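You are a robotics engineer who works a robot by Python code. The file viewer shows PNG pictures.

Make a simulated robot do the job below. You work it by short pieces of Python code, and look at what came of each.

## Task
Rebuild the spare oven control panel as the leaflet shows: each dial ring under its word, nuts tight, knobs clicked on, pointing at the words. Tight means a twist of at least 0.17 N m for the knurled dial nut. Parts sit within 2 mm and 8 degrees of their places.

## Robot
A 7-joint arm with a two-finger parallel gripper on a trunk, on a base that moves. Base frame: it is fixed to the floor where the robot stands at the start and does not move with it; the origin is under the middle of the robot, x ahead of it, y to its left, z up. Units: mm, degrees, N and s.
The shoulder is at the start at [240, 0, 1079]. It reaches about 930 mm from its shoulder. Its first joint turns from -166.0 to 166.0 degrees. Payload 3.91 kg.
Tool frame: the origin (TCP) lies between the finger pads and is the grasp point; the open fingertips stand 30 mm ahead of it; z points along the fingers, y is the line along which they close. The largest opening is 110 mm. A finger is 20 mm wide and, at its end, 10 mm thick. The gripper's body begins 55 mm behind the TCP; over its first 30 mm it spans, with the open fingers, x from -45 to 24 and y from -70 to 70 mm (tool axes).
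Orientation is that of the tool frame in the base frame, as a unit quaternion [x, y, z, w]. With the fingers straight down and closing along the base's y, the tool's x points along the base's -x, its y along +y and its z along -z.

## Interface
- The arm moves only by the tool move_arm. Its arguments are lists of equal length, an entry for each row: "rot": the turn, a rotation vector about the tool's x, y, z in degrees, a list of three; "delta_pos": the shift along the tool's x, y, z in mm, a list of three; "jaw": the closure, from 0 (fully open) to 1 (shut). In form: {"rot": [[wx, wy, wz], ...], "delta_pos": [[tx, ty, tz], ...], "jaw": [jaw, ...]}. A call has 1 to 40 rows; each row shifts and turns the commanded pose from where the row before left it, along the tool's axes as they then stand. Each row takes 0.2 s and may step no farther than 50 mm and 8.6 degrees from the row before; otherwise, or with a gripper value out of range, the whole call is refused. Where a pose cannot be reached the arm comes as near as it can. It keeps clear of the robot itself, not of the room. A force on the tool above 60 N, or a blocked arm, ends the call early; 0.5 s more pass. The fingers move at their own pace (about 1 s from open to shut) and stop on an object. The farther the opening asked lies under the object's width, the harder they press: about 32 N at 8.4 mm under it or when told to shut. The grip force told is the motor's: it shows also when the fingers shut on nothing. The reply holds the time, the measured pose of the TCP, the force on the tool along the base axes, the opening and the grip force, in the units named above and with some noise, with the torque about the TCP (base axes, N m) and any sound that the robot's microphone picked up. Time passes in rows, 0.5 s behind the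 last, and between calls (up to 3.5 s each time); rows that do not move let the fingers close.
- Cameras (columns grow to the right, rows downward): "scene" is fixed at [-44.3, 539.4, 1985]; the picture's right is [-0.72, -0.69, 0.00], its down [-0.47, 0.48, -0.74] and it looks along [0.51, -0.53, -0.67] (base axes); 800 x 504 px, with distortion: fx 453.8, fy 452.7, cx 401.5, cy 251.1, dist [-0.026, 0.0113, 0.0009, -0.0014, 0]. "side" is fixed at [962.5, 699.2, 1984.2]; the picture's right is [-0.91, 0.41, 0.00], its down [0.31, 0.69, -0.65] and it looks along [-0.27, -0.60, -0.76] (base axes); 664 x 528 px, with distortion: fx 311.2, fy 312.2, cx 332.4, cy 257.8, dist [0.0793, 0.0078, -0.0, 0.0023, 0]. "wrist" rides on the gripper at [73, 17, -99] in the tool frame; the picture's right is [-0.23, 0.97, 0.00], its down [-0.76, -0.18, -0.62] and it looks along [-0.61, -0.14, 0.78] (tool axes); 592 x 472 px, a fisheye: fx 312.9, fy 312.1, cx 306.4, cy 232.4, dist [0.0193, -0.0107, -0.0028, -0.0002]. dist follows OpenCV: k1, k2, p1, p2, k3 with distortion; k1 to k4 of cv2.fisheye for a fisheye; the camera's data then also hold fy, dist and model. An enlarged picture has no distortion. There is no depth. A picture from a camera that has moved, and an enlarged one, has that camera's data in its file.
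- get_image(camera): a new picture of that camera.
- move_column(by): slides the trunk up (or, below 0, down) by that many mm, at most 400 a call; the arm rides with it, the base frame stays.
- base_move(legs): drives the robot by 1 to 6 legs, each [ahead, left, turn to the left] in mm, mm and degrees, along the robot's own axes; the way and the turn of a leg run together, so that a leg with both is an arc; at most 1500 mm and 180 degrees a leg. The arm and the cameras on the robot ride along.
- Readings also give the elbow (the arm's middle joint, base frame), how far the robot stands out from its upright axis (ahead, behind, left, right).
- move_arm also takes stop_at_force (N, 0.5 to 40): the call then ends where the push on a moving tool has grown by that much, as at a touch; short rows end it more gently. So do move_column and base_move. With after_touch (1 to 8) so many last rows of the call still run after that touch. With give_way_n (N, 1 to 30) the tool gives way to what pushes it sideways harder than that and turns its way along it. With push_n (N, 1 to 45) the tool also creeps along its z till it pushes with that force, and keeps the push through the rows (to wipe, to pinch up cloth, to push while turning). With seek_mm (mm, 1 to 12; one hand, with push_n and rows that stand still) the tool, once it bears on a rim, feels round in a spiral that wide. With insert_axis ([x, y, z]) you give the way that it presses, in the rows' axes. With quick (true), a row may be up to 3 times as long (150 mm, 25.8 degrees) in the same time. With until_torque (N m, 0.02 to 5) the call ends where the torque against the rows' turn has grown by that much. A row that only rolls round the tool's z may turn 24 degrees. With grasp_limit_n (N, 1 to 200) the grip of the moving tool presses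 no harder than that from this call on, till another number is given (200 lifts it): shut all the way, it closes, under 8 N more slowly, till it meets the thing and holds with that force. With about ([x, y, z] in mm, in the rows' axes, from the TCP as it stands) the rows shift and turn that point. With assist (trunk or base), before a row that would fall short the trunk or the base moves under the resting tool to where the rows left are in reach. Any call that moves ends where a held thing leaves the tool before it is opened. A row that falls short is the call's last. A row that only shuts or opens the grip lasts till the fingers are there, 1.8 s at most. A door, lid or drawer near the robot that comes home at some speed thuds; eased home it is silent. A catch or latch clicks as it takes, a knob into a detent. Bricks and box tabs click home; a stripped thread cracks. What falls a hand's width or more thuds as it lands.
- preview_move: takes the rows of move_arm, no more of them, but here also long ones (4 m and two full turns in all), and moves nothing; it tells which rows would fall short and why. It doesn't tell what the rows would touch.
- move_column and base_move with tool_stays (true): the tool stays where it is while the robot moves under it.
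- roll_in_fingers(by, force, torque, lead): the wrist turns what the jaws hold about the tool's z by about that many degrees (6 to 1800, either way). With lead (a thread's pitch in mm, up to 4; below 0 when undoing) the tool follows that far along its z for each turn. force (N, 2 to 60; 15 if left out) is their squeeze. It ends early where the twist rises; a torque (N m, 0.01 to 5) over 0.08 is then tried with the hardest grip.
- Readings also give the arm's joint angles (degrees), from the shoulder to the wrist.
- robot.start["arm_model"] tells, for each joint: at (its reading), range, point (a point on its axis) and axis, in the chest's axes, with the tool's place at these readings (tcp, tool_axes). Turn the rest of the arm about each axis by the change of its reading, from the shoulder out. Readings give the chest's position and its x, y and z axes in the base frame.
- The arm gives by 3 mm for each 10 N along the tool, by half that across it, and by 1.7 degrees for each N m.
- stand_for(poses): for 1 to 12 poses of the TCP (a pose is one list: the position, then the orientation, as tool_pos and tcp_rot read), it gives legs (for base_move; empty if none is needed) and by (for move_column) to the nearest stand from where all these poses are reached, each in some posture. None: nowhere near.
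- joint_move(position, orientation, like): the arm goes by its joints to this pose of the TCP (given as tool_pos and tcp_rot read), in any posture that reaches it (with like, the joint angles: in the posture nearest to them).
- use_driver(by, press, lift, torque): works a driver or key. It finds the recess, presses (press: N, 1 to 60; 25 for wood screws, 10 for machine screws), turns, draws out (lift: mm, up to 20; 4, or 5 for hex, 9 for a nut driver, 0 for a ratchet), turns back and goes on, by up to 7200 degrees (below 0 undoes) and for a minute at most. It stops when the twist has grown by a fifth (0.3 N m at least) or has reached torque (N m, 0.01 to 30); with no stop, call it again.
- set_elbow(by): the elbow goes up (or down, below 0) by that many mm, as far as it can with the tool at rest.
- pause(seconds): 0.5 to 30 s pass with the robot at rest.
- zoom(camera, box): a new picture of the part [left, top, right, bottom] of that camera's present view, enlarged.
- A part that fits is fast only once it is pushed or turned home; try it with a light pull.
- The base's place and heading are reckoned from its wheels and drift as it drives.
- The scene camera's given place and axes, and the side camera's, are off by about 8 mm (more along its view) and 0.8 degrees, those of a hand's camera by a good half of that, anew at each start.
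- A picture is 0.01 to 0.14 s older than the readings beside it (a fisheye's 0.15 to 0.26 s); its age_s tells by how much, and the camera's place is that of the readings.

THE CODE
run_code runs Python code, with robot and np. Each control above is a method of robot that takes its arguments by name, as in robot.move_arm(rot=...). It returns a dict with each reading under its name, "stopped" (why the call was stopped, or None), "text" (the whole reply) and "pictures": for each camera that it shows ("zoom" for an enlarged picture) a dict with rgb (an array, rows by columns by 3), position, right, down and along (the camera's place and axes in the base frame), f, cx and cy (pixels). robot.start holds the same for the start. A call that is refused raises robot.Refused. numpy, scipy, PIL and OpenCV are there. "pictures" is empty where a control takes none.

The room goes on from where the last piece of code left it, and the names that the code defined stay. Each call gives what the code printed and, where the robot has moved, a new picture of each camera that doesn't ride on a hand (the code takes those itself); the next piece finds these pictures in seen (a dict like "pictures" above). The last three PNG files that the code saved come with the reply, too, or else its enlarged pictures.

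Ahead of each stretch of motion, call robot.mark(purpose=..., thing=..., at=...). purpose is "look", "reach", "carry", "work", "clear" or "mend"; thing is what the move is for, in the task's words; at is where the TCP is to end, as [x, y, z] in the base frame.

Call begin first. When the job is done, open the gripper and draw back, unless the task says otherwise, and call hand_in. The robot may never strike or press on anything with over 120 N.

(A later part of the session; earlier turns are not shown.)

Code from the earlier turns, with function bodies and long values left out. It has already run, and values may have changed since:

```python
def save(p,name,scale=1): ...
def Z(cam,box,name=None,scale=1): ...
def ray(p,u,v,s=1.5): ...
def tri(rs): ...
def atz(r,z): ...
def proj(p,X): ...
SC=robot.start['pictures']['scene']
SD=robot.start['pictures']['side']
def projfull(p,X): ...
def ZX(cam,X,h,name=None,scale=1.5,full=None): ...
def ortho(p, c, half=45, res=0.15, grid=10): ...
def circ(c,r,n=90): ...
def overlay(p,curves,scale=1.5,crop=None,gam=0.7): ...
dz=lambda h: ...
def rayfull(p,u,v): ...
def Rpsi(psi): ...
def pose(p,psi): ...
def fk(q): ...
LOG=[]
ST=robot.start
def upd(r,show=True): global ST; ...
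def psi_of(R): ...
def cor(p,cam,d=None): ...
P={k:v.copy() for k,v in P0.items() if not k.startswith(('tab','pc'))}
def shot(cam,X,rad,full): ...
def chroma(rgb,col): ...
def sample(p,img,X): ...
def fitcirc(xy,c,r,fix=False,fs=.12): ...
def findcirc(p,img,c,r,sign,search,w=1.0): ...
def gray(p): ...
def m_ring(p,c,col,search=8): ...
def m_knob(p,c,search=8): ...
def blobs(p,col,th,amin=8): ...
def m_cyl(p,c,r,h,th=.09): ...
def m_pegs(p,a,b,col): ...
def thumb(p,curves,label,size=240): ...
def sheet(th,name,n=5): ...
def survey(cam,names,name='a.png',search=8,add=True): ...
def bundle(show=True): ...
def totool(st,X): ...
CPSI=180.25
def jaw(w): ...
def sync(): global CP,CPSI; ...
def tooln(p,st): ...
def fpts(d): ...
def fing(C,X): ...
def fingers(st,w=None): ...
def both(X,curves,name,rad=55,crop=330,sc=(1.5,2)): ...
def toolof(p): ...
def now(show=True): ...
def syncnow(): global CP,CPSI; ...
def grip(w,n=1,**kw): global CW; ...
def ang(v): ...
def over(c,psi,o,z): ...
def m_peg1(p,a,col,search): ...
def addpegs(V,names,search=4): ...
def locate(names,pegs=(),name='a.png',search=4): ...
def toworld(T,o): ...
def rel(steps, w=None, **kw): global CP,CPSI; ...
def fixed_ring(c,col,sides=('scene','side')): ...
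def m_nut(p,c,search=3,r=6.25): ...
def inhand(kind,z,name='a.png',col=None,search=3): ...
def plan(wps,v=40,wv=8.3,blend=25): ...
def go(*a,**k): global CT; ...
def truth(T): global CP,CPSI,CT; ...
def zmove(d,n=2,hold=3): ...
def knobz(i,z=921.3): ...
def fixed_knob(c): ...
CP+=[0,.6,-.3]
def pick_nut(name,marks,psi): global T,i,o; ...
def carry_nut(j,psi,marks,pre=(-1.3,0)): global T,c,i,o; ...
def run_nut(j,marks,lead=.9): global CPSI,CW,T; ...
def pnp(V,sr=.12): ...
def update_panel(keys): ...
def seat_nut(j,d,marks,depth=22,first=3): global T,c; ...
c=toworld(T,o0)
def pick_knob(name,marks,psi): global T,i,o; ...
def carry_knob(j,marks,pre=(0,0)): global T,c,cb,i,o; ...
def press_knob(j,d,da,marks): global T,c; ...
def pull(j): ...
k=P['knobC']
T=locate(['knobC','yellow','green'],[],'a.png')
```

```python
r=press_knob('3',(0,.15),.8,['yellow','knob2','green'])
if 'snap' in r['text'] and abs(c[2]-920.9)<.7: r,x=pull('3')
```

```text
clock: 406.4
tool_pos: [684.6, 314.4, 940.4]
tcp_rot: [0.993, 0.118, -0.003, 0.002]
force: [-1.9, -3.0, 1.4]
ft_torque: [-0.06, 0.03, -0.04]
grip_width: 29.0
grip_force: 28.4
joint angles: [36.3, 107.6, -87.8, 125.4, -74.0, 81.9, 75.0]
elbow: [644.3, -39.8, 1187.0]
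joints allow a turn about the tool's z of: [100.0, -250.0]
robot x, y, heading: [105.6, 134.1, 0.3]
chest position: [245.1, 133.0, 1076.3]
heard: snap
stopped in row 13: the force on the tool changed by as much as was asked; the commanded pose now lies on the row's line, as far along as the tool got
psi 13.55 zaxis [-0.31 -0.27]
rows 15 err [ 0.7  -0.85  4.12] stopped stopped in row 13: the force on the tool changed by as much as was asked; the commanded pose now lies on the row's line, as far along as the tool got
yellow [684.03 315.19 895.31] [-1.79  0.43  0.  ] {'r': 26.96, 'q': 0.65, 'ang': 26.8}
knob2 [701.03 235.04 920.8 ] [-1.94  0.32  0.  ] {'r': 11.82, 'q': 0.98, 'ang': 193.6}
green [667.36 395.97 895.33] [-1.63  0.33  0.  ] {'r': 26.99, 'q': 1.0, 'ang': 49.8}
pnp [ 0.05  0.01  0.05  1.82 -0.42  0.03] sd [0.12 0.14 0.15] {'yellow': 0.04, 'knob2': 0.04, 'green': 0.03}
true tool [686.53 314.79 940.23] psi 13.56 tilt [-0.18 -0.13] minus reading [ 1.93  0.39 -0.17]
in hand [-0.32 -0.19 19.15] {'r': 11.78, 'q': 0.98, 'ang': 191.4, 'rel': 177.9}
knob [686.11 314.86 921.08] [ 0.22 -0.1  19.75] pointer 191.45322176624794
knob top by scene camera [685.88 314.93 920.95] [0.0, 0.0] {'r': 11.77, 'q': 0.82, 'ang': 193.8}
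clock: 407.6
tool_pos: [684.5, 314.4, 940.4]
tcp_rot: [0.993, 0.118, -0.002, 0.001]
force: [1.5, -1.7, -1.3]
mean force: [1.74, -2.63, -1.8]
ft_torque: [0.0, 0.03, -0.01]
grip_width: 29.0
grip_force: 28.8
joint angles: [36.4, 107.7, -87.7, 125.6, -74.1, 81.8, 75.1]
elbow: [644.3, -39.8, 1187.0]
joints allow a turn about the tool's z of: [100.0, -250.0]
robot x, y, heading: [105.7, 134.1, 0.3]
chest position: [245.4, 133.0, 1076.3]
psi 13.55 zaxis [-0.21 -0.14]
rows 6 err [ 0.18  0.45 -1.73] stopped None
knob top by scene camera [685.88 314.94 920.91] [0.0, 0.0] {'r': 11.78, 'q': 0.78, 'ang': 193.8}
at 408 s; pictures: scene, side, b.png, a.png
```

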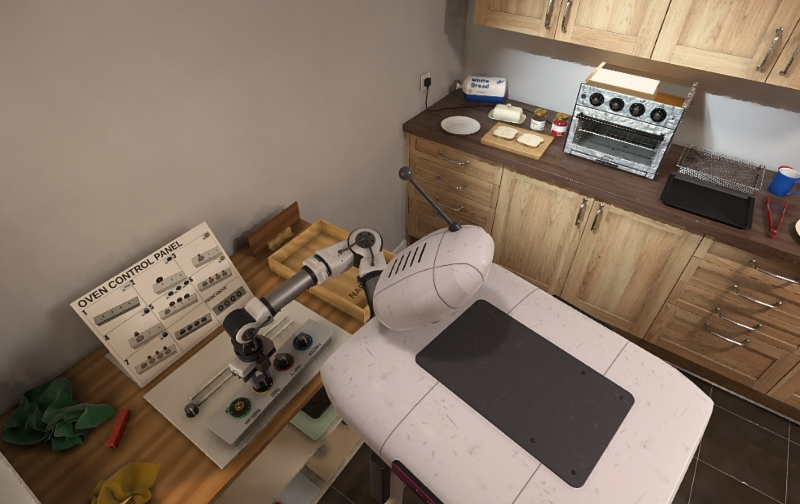

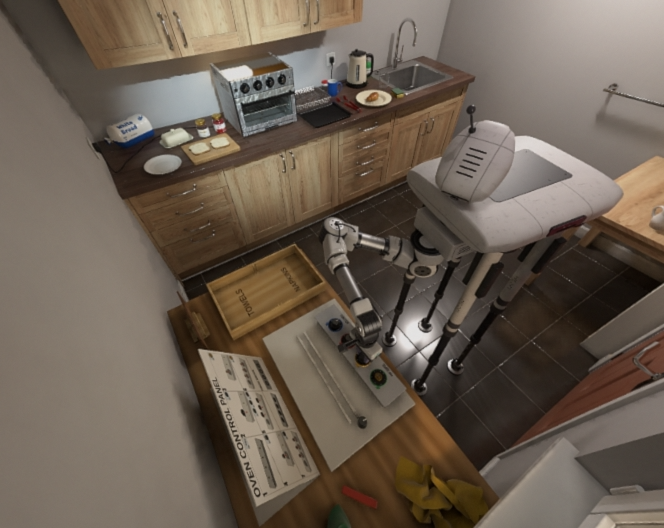

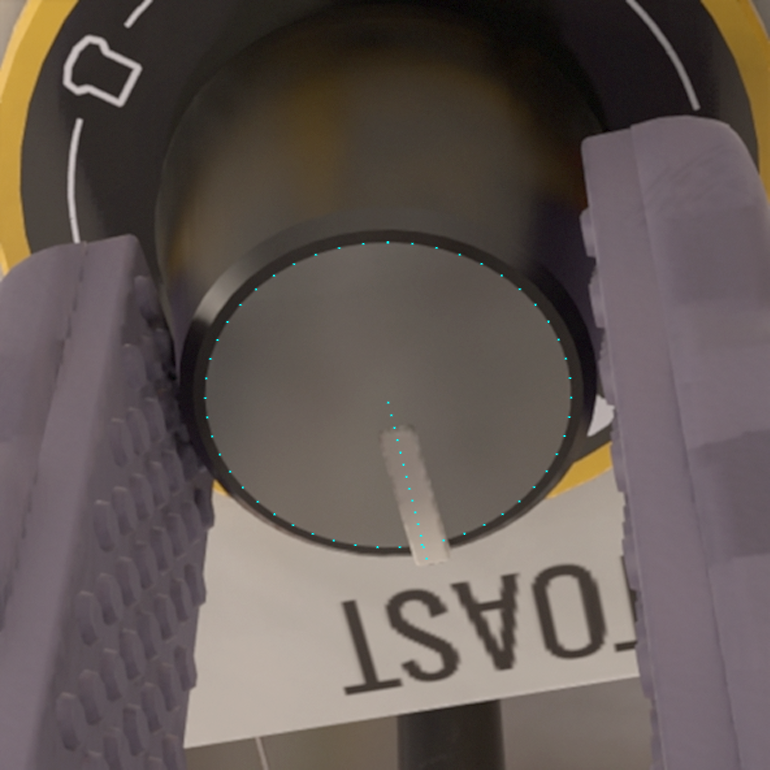

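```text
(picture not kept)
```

```python
T=locate(['yellow','knob2','green'],[],None);truth(T);CP[2]+=.7
P['knob3']=np.r_[P['bu3'][:2],920.9]
robot.mark(purpose='clear',thing='knob',at=[CP[0],CP[1],972])
grip(40)
k=P['knobD']
robot.mark(purpose='reach',thing='knob',at=[k[0],k[1],893.3])
go([(CP+dz(14),CPSI,44),(np.r_[CP[:2],980],CPSI,44),(np.r_[k[:2],960],2,44),(np.r_[k[:2],916],2,44)],v=30,blend=22,hold=2)
P['knob3']=fixed_knob(P['knob3']);print(P['knob3']-P['bu3'])
print(fixed_ring(P['green'],'g')-P['green'])
T=locate(['knobD','green'],[],'a.png')
print('knob in tool',totool(T,k))
save(robot.get_image(camera='wrist')['pictures']['wrist'],'b.png',1.5)
```

```text
yellow [684.   315.21 895.31] [-1.82  0.45  0.  ] {'r': 26.96, 'q': 0.64, 'ang': 26.8}
knob2 [701.02 235.09 920.8 ] [-1.95  0.37  0.  ] {'r': 11.81, 'q': 0.98, 'ang': 193.5}
green [667.34 395.99 895.33] [-1.66  0.34  0.  ] {'r': 26.99, 'q': 1.0, 'ang': 49.8}
pnp [ 0.04  0.01  0.05  1.85 -0.44  0.05] sd [0.12 0.13 0.14] {'yellow': 0.04, 'knob2': 0.03, 'green': 0.03}
true tool [686.45 314.77 940.2 ] psi 13.55 tilt [-0.07 -0.08] minus reading [ 1.95  0.37 -0.2 ]
clock: 408.4
tool_pos: [683.2, 316.7, 940.7]
tcp_rot: [0.993, 0.118, -0.002, 0.001]
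force: [-0.8, 0.3, 0.1]
mean force: [0.87, -1.09, -0.37]
ft_torque: [0.02, 0.0, -0.03]
grip_width: 40.1
grip_force: 0.1
joint angles: [36.3, 107.7, -87.6, 125.6, -74.0, 81.9, 75.2]
elbow: [642.5, -42.7, 1189.9]
joints allow a turn about the tool's z of: [100.0, -250.0]
robot x, y, heading: [105.6, 134.1, 0.3]
chest position: [245.3, 133.1, 1076.4]
psi 13.55 zaxis [-0.21 -0.14]
clock: 411.1
tool_pos: [773.1, 486.9, 916.4]
tcp_rot: [1.0, 0.018, -0.002, 0.001]
force: [0.5, 0.7, -0.1]
mean force: [0.21, 0.45, -0.09]
ft_torque: [0.0, 0.03, 0.0]
grip_width: 43.9
grip_force: 0.1
joint angles: [5.7, 102.0, -95.6, 90.1, -77.8, 84.6, 81.4]
elbow: [701.4, 133.7, 1149.0]
joints allow a turn about the tool's z of: [100.0, -250.0]
robot x, y, heading: [105.7, 134.1, 0.3]
chest position: [245.2, 133.0, 1076.5]
psi 2.06 zaxis [-0.23 -0.12]
rows 13 err [-3.8   1.03  0.4 ] stopped None
scene [685.91 314.95 920.9 ] {'r': 11.79, 'q': 0.97, 'ang': 193.4}
side [685.89 314.92 920.9 ] {'r': 11.72, 'q': 0.58, 'ang': 193.2}
fixed cameras [685.9  314.94 920.93] [0.0, 0.0]
[ 0.01 -0.01 19.6 ]
scene [669.   395.7  895.33] {'r': 27.06, 'q': 1.0, 'ang': 58.0}
side [669.04 395.71 895.33] {'r': 27.04, 'q': 0.62, 'ang': 107.8}
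fixed cameras [669.03 395.69 895.29] [0.0, 0.0]
[ 0.04  0.05 -0.04]
knobD [775.02 486.46 874.45] [-1.88  0.58  0.  ] {'r': 11.84, 'q': 0.98, 'ang': 180.5}
green [667.06 394.25 895.33] [-1.93 -1.4   0.  ] {'r': 26.38, 'q': 0.32, 'ang': 111.0}
pnp [-0.   -0.   -0.    1.47 -0.5  -0.74] sd [0.45 0.17 0.78] {'knobD': 0.01}
true tool [776.27 485.6  916.92] psi 1.96 tilt [-0.18 -0.24] minus reading [ 3.17 -1.3   0.52]
knob in tool [ 0.78 -0.42 42.46]
at 411 s; pictures: scene, side, a.png, b.png
```

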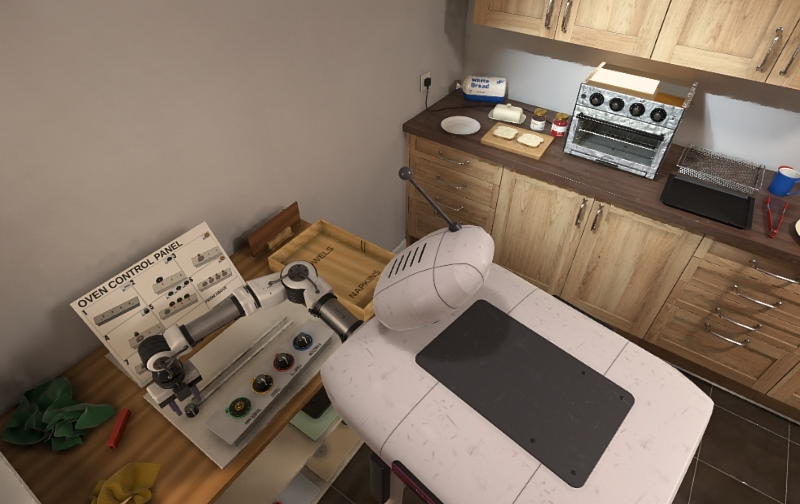

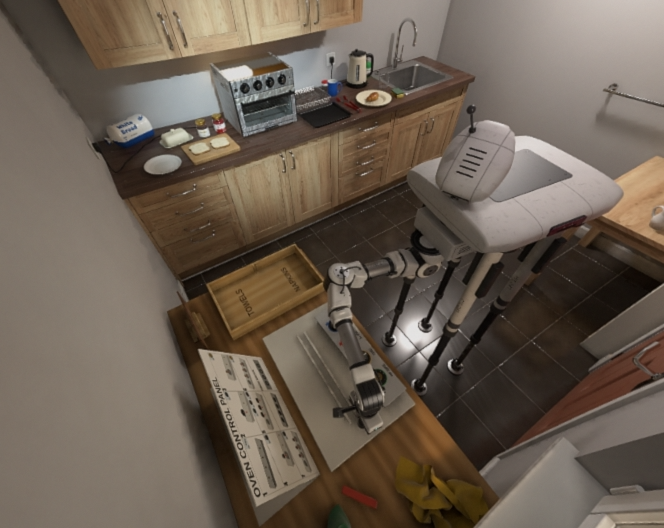

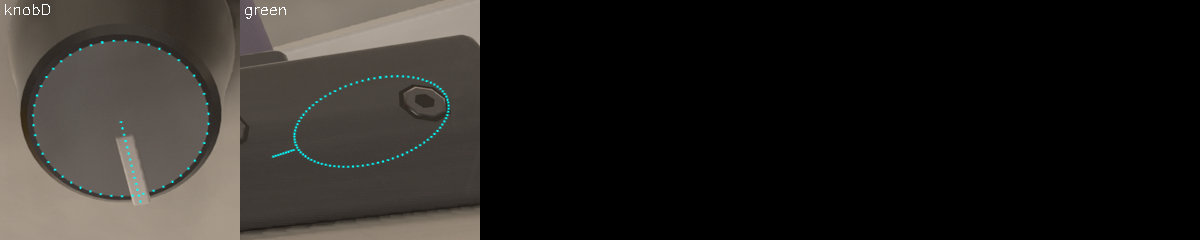

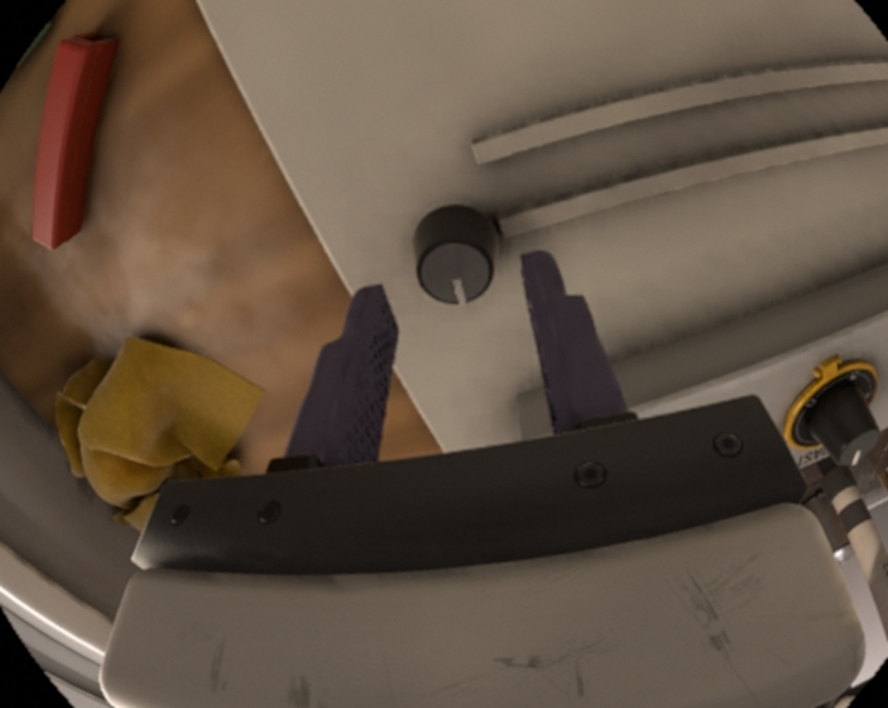

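```python
if pick_knob('knobD',[],2): carry_knob('4',['green','knob3','yellow'],pre=(0,0))
```

```text
clock: 412.9
tool_pos: [775.2, 488.4, 892.2]
tcp_rot: [1.0, 0.018, -0.002, 0.001]
force: [0.2, 0.7, 0.6]
mean force: [0.07, -0.05, -0.05]
ft_torque: [0.0, 0.02, 0.02]
grip_width: 43.9
grip_force: 0.0
joint angles: [5.4, 100.2, -97.5, 90.1, -79.5, 82.8, 81.5]
elbow: [700.2, 133.8, 1136.4]
joints allow a turn about the tool's z of: [90.0, -250.0]
robot x, y, heading: [105.7, 134.1, 0.3]
chest position: [245.3, 133.1, 1076.5]
psi 2.06 zaxis [-0.23 -0.12]
rows 8 err [-1.7   2.53 -1.1 ] stopped None
knobD [775.2  487.02 874.45] [-1.71  1.15  0.  ] {'r': 11.79, 'q': 0.92, 'ang': 180.2}
pnp [-0.   -0.    0.    1.56 -1.12 -0.2 ] sd [0.46 0.15 0.67] {'knobD': 0.01}
true tool [777.36 486.24 892.15] psi 2.10 tilt [-0.22 -0.04] minus reading [ 2.16 -2.16 -0.05]
knob in tool [-0.4   0.34 17.7 ]
clock: 414.1
tool_pos: [775.2, 488.4, 892.1]
tcp_rot: [1.0, 0.018, -0.002, 0.001]
force: [0.3, 0.2, 0.1]
mean force: [-0.05, -0.09, 0.23]
ft_torque: [0.03, -0.01, 0.0]
grip_width: 28.8
grip_force: 28.3
joint angles: [5.4, 100.2, -97.5, 90.1, -79.5, 82.8, 81.5]
elbow: [700.2, 133.8, 1136.4]
joints allow a turn about the tool's z of: [90.0, -250.0]
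robot x, y, heading: [105.7, 134.1, 0.3]
chest position: [245.3, 133.1, 1076.5]
psi 2.06 zaxis [-0.23 -0.12]
in hand [-0.55 -0.25 17.7 ] {'r': 11.82, 'q': 0.97, 'ang': 179.8, 'rel': 177.7}
clock: 416.6
tool_pos: [665.8, 397.2, 962.0]
tcp_rot: [0.992, 0.129, 0.0, 0.002]
force: [0.0, 0.3, -0.2]
mean force: [-0.39, 0.23, -0.73]
ft_torque: [0.02, 0.03, 0.01]
grip_width: 28.8
grip_force: 29.0
joint angles: [22.4, 106.9, -85.6, 119.1, -73.1, 85.8, 82.2]
elbow: [676.8, 35.6, 1185.0]
joints allow a turn about the tool's z of: [90.0, -250.0]
robot x, y, heading: [105.7, 134.1, 0.3]
chest position: [245.2, 133.1, 1076.2]
psi 14.82 zaxis [ 0.03 -0.23]
rows 12 err [-3.66  2.24 -1.  ] stopped None
in hand [-0.5  -0.25 17.7 ] {'r': 11.79, 'q': 0.98, 'ang': 193.7, 'rel': 179.04}
green [666.74 396.11 895.33] [-2.25  0.47  0.  ] {'r': 26.92, 'q': 0.72, 'ang': 56.4}
knob3 [684.39 315.85 920.93] [-1.5  0.9  0. ] {'r': 11.72, 'q': 0.98, 'ang': 194.2}
yellow [684.13 315.66 895.31] [-1.69  0.89  0.  ] {'r': 26.86, 'q': 0.88, 'ang': 27.5}
pnp [-0.09 -0.07 -0.3   2.29 -0.34  0.57] sd [0.26 0.18 0.21] {'green': 0.14, 'knob3': 0.11, 'yellow': 0.01}
true tool [668.41 395.5  963.18] psi 14.37 tilt [ 0.12 -0.24] minus reading [ 2.61 -1.7   1.18]
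knob [667.9  395.54 945.48] bottom off [-0.93  0.4  24.14] pointer 193.403496546022
at 417 s; pictures: scene, side, a.png, b.png, c.png
```

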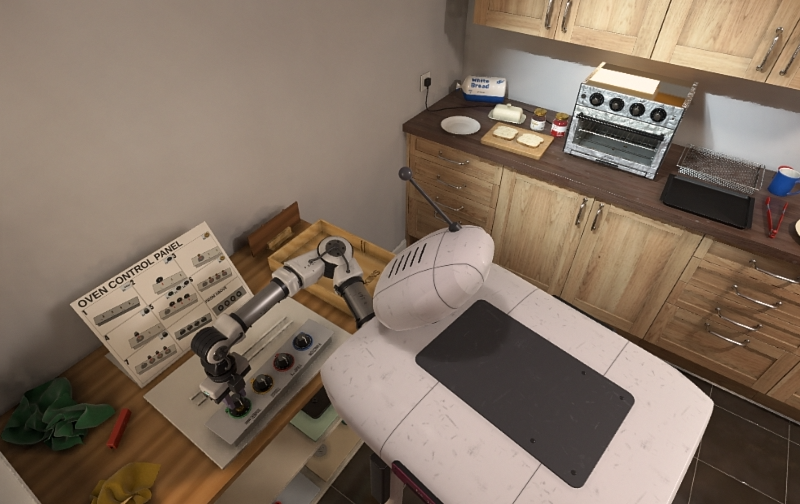

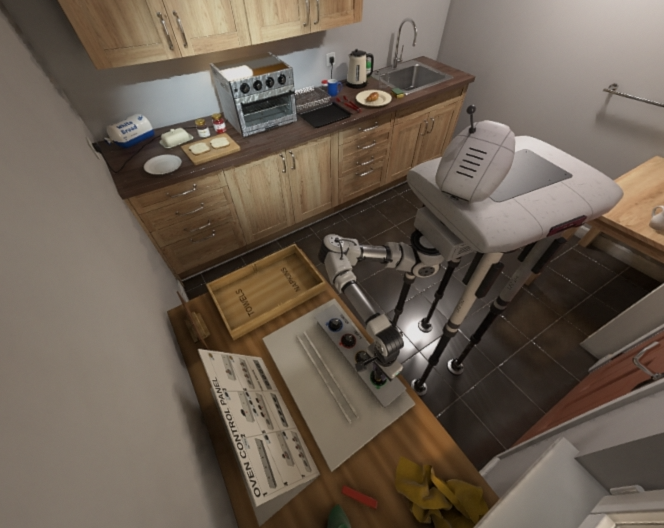

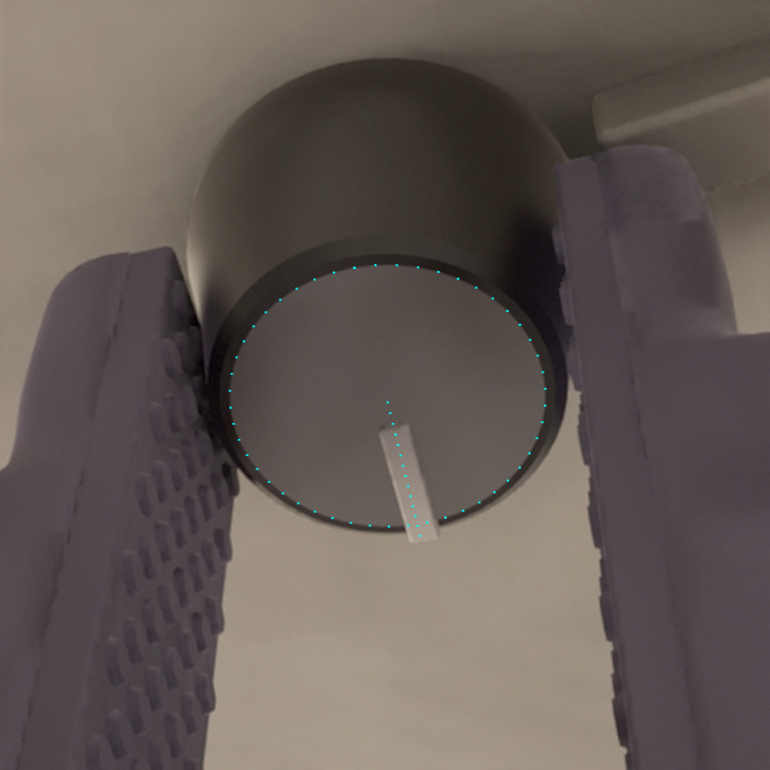

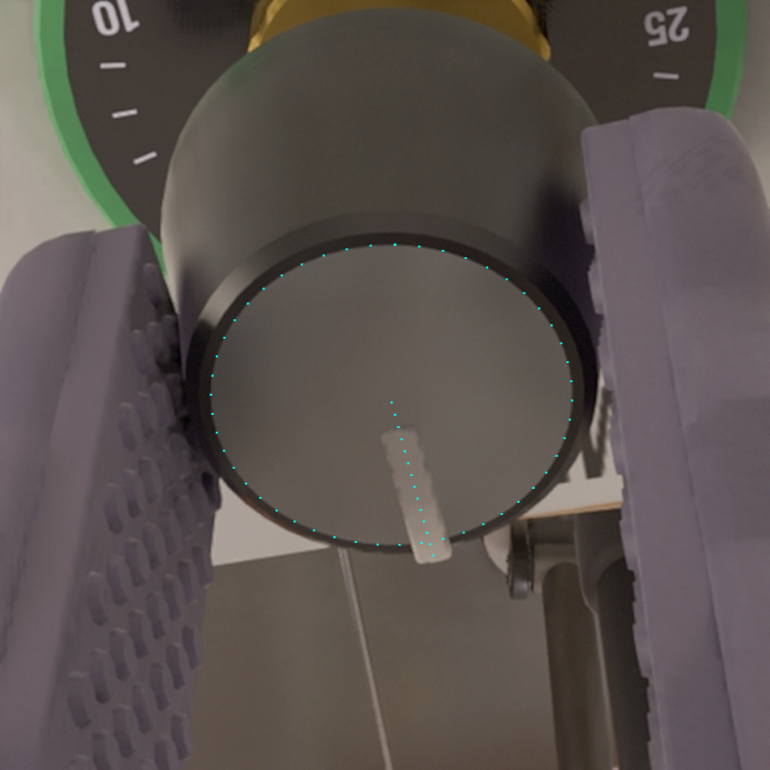

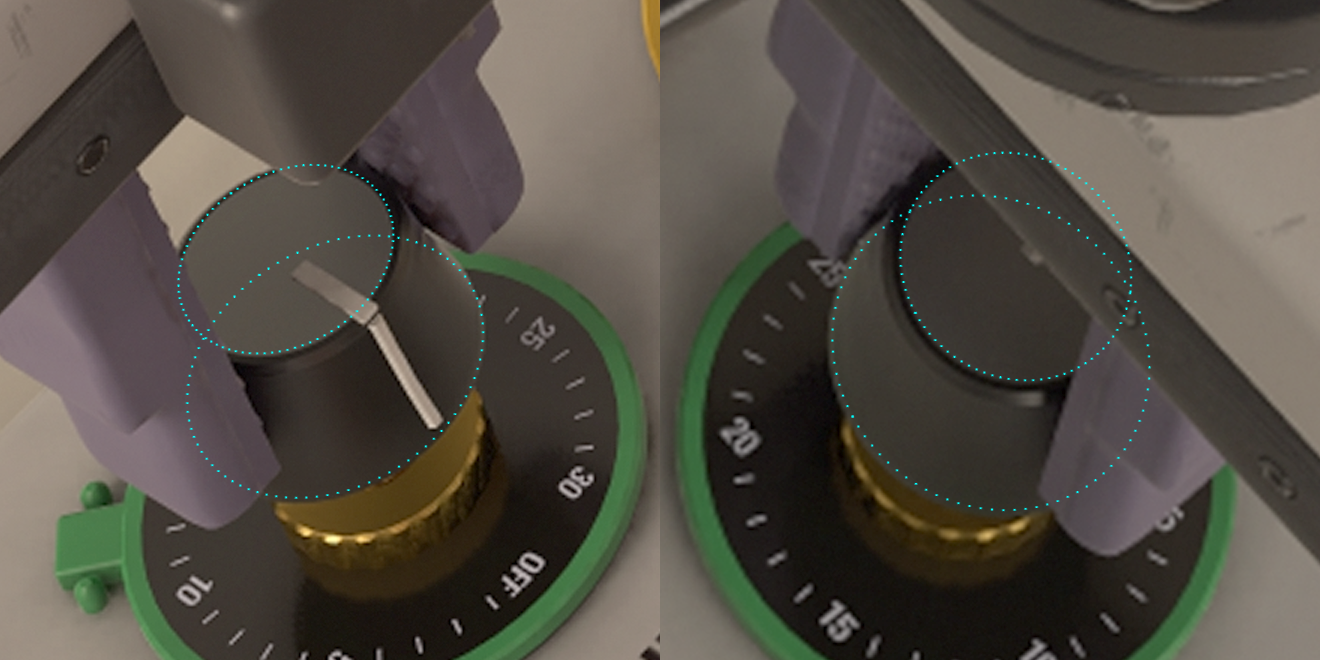

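```python
r=press_knob('4',(.85,-.4),-.4,['green','knob3','yellow'])
if 'snap' in r['text'] and abs(c[2]-920.9)<.7: r,x=pull('4')
```

```text
clock: 420.1
tool_pos: [667.0, 395.9, 938.0]
tcp_rot: [0.992, 0.125, -0.002, 0.001]
force: [-1.3, -2.3, 2.9]
ft_torque: [0.0, 0.11, 0.04]
grip_width: 28.8
grip_force: 28.7
joint angles: [22.1, 105.4, -88.5, 119.8, -75.6, 83.9, 83.0]
elbow: [682.3, 36.9, 1175.7]
joints allow a turn about the tool's z of: [90.0, -250.0]
robot x, y, heading: [105.7, 134.1, 0.3]
chest position: [245.0, 132.9, 1076.2]
heard: snap
stopped in row 15: the force on the tool changed by as much as was asked; the commanded pose now lies on the row's line, as far along as the tool got
psi 14.36 zaxis [-0.21 -0.14]
rows 16 err [ 0.35 -0.9   5.08] stopped stopped in row 15: the force on the tool changed by as much as was asked; the commanded pose now lies on the row's line, as far along as the tool got
green [666.23 395.54 895.33] [-2.77 -0.11  0.  ] {'r': 27.05, 'q': 0.59, 'ang': 55.8}
knob3 [683.12 314.61 920.93] [-2.78 -0.33  0.  ] {'r': 11.82, 'q': 0.99, 'ang': 194.3}
yellow [682.91 314.51 895.31] [-2.91 -0.26  0.  ] {'r': 27.01, 'q': 0.83, 'ang': 27.4}
pnp [-0.01 -0.03  0.01  2.76  0.24 -0.12] sd [0.24 0.2  0.3 ] {'knob3': 0.07, 'yellow': 0.07}
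true tool [669.66 395.03 938.39] psi 14.23 tilt [-0.15 -0.18] minus reading [ 2.66 -0.87  0.39]
in hand [-0.49 -0.26 17.7 ] {'r': 11.8, 'q': 0.97, 'ang': 193.2, 'rel': 178.98}
knob [669.07 395.11 920.69] [ 0.2   0.05 19.35] pointer 193.2098318609311
knob top by scene camera [668.87 395.08 921.03] [0.0, 0.0] {'r': 11.79, 'q': 0.78, 'ang': 193.9}
clock: 421.4
tool_pos: [667.0, 395.9, 938.0]
tcp_rot: [0.992, 0.125, -0.001, 0.0]
force: [0.7, -0.1, -3.3]
mean force: [-0.05, -0.37, -2.87]
ft_torque: [0.01, 0.09, 0.01]
grip_width: 28.8
grip_force: 28.6
joint angles: [22.2, 105.5, -88.4, 119.9, -75.7, 83.8, 83.1]
elbow: [678.5, 37.1, 1174.7]
joints allow a turn about the tool's z of: [90.0, -250.0]
robot x, y, heading: [105.7, 134.1, 0.3]
chest position: [245.4, 133.2, 1076.2]
psi 14.36 zaxis [-0.11 -0.01]
rows 6 err [ 0.2   0.35 -2.31] stopped None
knob top by scene camera [668.87 395.08 921.04] [0.0, 0.0] {'r': 11.78, 'q': 0.78, 'ang': 193.9}
at 421 s; pictures: scene, side, b.png, a.png
```

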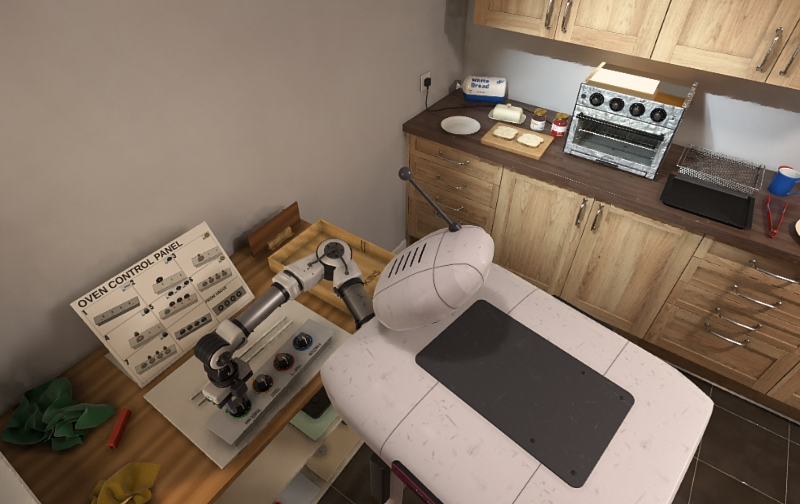

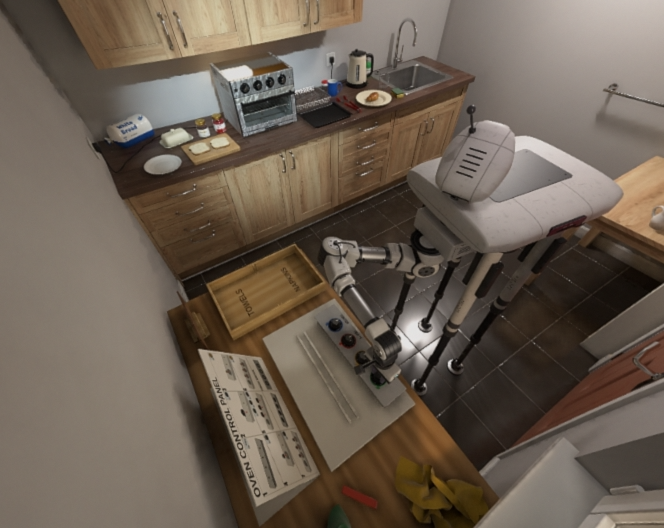

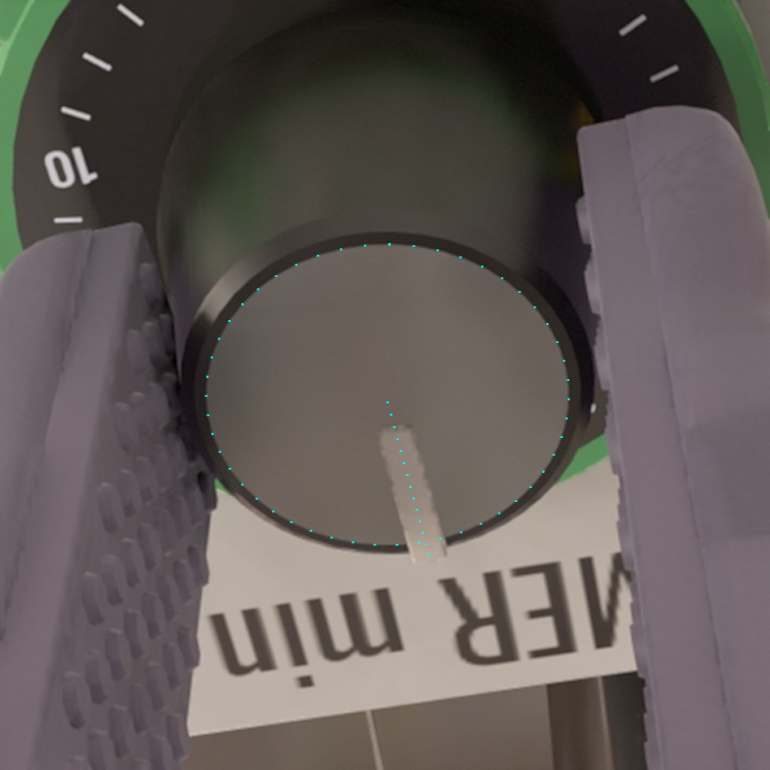

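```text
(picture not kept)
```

```python
truth(T);CP[2]+=1
robot.mark(purpose='clear',thing='knob',at=[600,440,1100])
grip(42)
wp=[(CP+dz(14),CPSI,48),(np.r_[CP[:2],1005],CPSI,80),([600,440,1100],CPSI,110)]
print(robot.preview_move(**plan(wp,v=30)[0])['text'])
go(wp,v=30,hold=2)
P['knob4']=np.r_[P['bu4'][:2],920.9]
for j,col in zip('1234',('blue','red','yellow','green')):
    kk=fixed_knob(P['knob'+j]);rr=fixed_ring(P[col],col[0]);print('==',col,'knob off',kk-P['bu'+j],'ring off',rr-P['bu'+j])
print('words lie at',ang(P['bu4']-P['bu1'])+90)
m=(P['bu2']+P['bu3'])/2
a=shot('scene',m,125,cor(SC,'scene'));save(a,'a.png',1.5)
b=shot('side',m,140,cor(SD,'side'));save(b,'b.png',1.6)
```

```text
clock: 422.2
tool_pos: [667.5, 395.4, 940.1]
tcp_rot: [0.992, 0.125, -0.001, 0.0]
force: [0.4, -0.6, 0.4]
mean force: [-0.24, -0.08, -2.01]
ft_torque: [-0.05, 0.01, 0.04]
grip_width: 42.0
grip_force: 0.1
joint angles: [22.2, 105.6, -88.3, 119.8, -75.5, 83.9, 83.0]
elbow: [680.4, 34.9, 1174.7]
joints allow a turn about the tool's z of: [90.0, -250.0]
robot x, y, heading: [105.7, 134.1, 0.3]
chest position: [245.3, 133.1, 1076.3]
psi 14.36 zaxis [-0.11 -0.01]
every row is in reach
clock: 424.3
tool_pos: [599.3, 440.6, 1098.0]
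tcp_rot: [0.992, 0.125, -0.001, 0.0]
force: [-0.1, -0.5, 0.1]
mean force: [-0.54, 0.14, 0.14]
ft_torque: [-0.05, 0.03, 0.0]
grip_width: 107.3
grip_force: 0.0
joint angles: [13.6, 115.1, -70.2, 112.5, -59.0, 97.1, 91.2]
elbow: [663.5, 90.0, 1241.7]
joints allow a turn about the tool's z of: [80.0, -270.0]
robot x, y, heading: [105.7, 134.1, 0.3]
chest position: [243.8, 132.2, 1078.5]
psi 14.36 zaxis [-0.11 -0.01]
rows 10 err [-0.7  0.6 -2. ] stopped None
scene [719.98 154.72 920.78] {'r': 11.77, 'q': 0.98, 'ang': 191.4}
side [719.97 154.64 920.78] {'r': 11.8, 'q': 0.98, 'ang': 191.2}
fixed cameras [719.98 154.69 920.81] [0.0, 0.0]
scene [720.8  154.62 895.44] {'r': 27.06, 'q': 0.88, 'ang': 317.0}
side [720.9  154.49 895.44] {'r': 26.99, 'q': 0.96, 'ang': 327.9}
fixed cameras [720.88 154.53 895.36] [0.1, 0.1]
== blue knob off [-0.07 -0.09 19.45] ring off [ 0.83 -0.25 -5.99]
scene [703.01 234.84 920.8 ] {'r': 11.79, 'q': 0.97, 'ang': 192.7}
side [703.02 234.79 920.8 ] {'r': 11.78, 'q': 0.97, 'ang': 192.4}
fixed cameras [703.02 234.82 920.81] [0.0, 0.0]
scene [703.17 234.3  895.37] {'r': 27.0, 'q': 0.87, 'ang': 360.5}
side [703.15 234.15 895.37] {'r': 26.92, 'q': 0.99, 'ang': 358.0}
fixed cameras [703.16 234.25 895.42] [0.1, 0.1]
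== red knob off [ 0.04 -0.06 19.47] ring off [ 0.19 -0.62 -5.92]
scene [685.96 314.99 920.93] {'r': 11.79, 'q': 0.98, 'ang': 193.3}
side [686.08 314.94 920.93] {'r': 11.79, 'q': 0.98, 'ang': 193.0}
fixed cameras [686.05 314.93 920.82] [0.0, 0.0]
scene [685.92 314.87 895.31] {'r': 27.02, 'q': 0.88, 'ang': 28.8}
side [685.88 314.82 895.31] {'r': 26.94, 'q': 1.0, 'ang': 27.2}
fixed cameras [685.89 314.86 895.36] [0.0, 0.0]
== yellow knob off [ 0.15 -0.02 19.49] ring off [ 0.   -0.1  -5.96]
scene [669.  395.1 920.9] {'r': 11.8, 'q': 0.97, 'ang': 193.4}
side [669.09 395.03 920.9 ] {'r': 11.8, 'q': 0.98, 'ang': 193.3}
fixed cameras [669.07 395.05 920.83] [0.0, 0.0]
scene [669.11 395.72 895.33] {'r': 27.08, 'q': 0.91, 'ang': 58.0}
side [669.08 395.74 895.33] {'r': 27.02, 'q': 1.0, 'ang': 56.9}
fixed cameras [669.09 395.74 895.36] [0.0, 0.0]
== green knob off [ 0.19 -0.01 19.48] ring off [ 0.22  0.68 -5.99]
words lie at 192.02372006600243
at 424 s; pictures: scene, side, a.png, b.png
```

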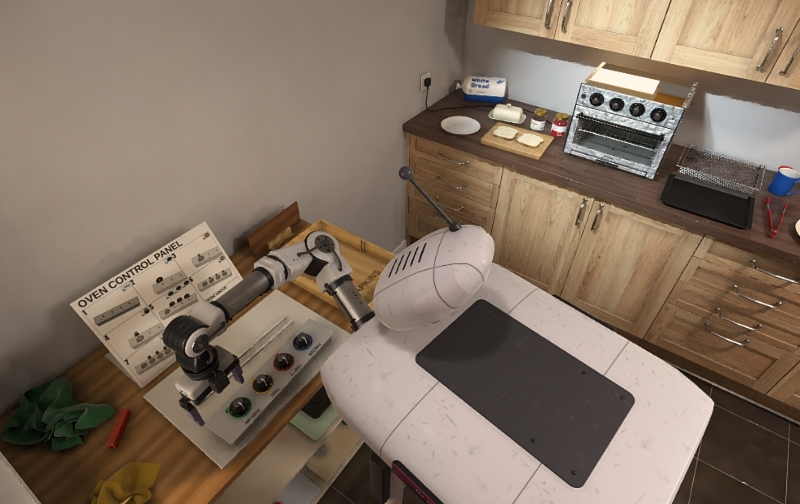

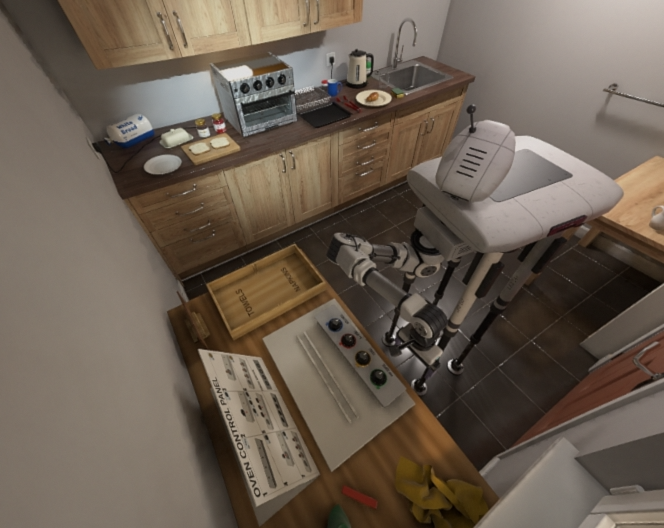

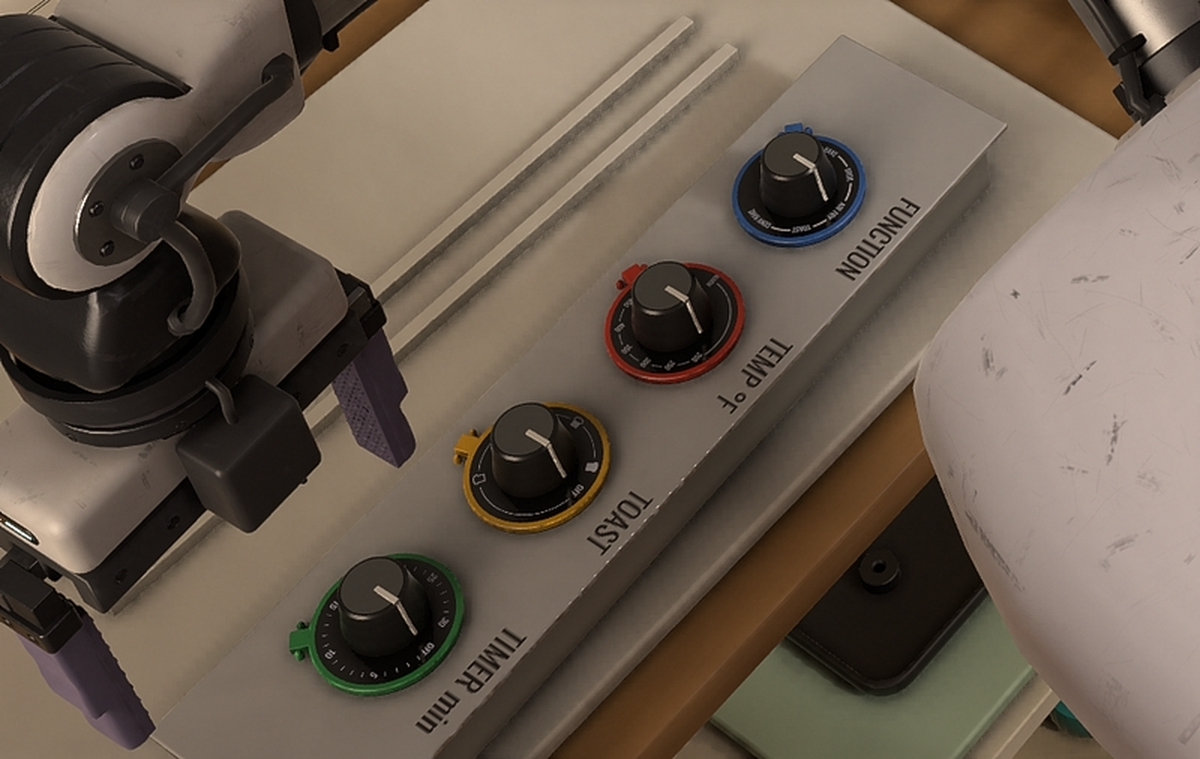

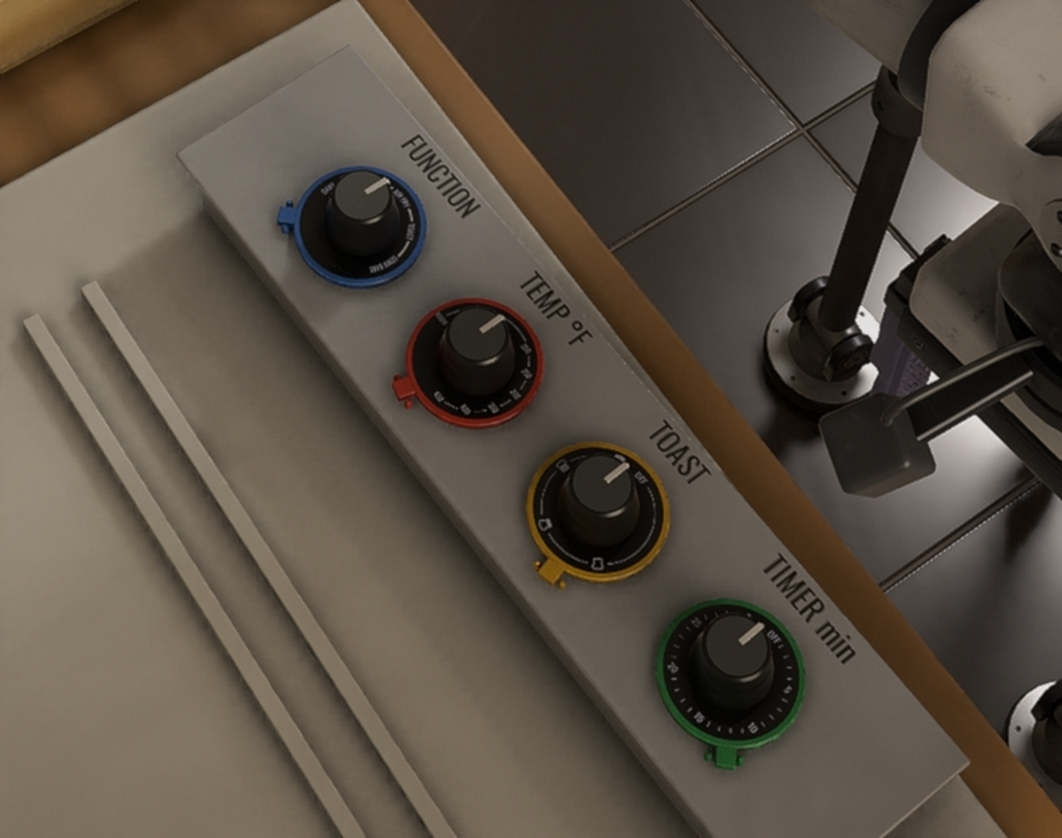

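```python
for L in LOG:
    for l in L['text'].split('\n'):
        if l.startswith('heard') or 'twist' in l: print(L['clock'],l)
print('largest force read',max(np.linalg.norm(L['force']) for L in LOG))
```

```text
96.7 stopped: the twist at the wrist rose to the torque asked for
115.6 heard: snap
242.3 stopped: the twist at the wrist rose to the torque asked for
311.4 stopped: the twist at the wrist rose to the torque asked for
378.9 stopped: the twist at the wrist rose to the torque asked for
391.7 heard: snap
406.4 heard: snap
420.1 heard: snap
largest force read 9.721625378505387
at 424 s; pictures: none, as the robot has not moved
```

Request:
hand_in()

```text
Handed in.
```

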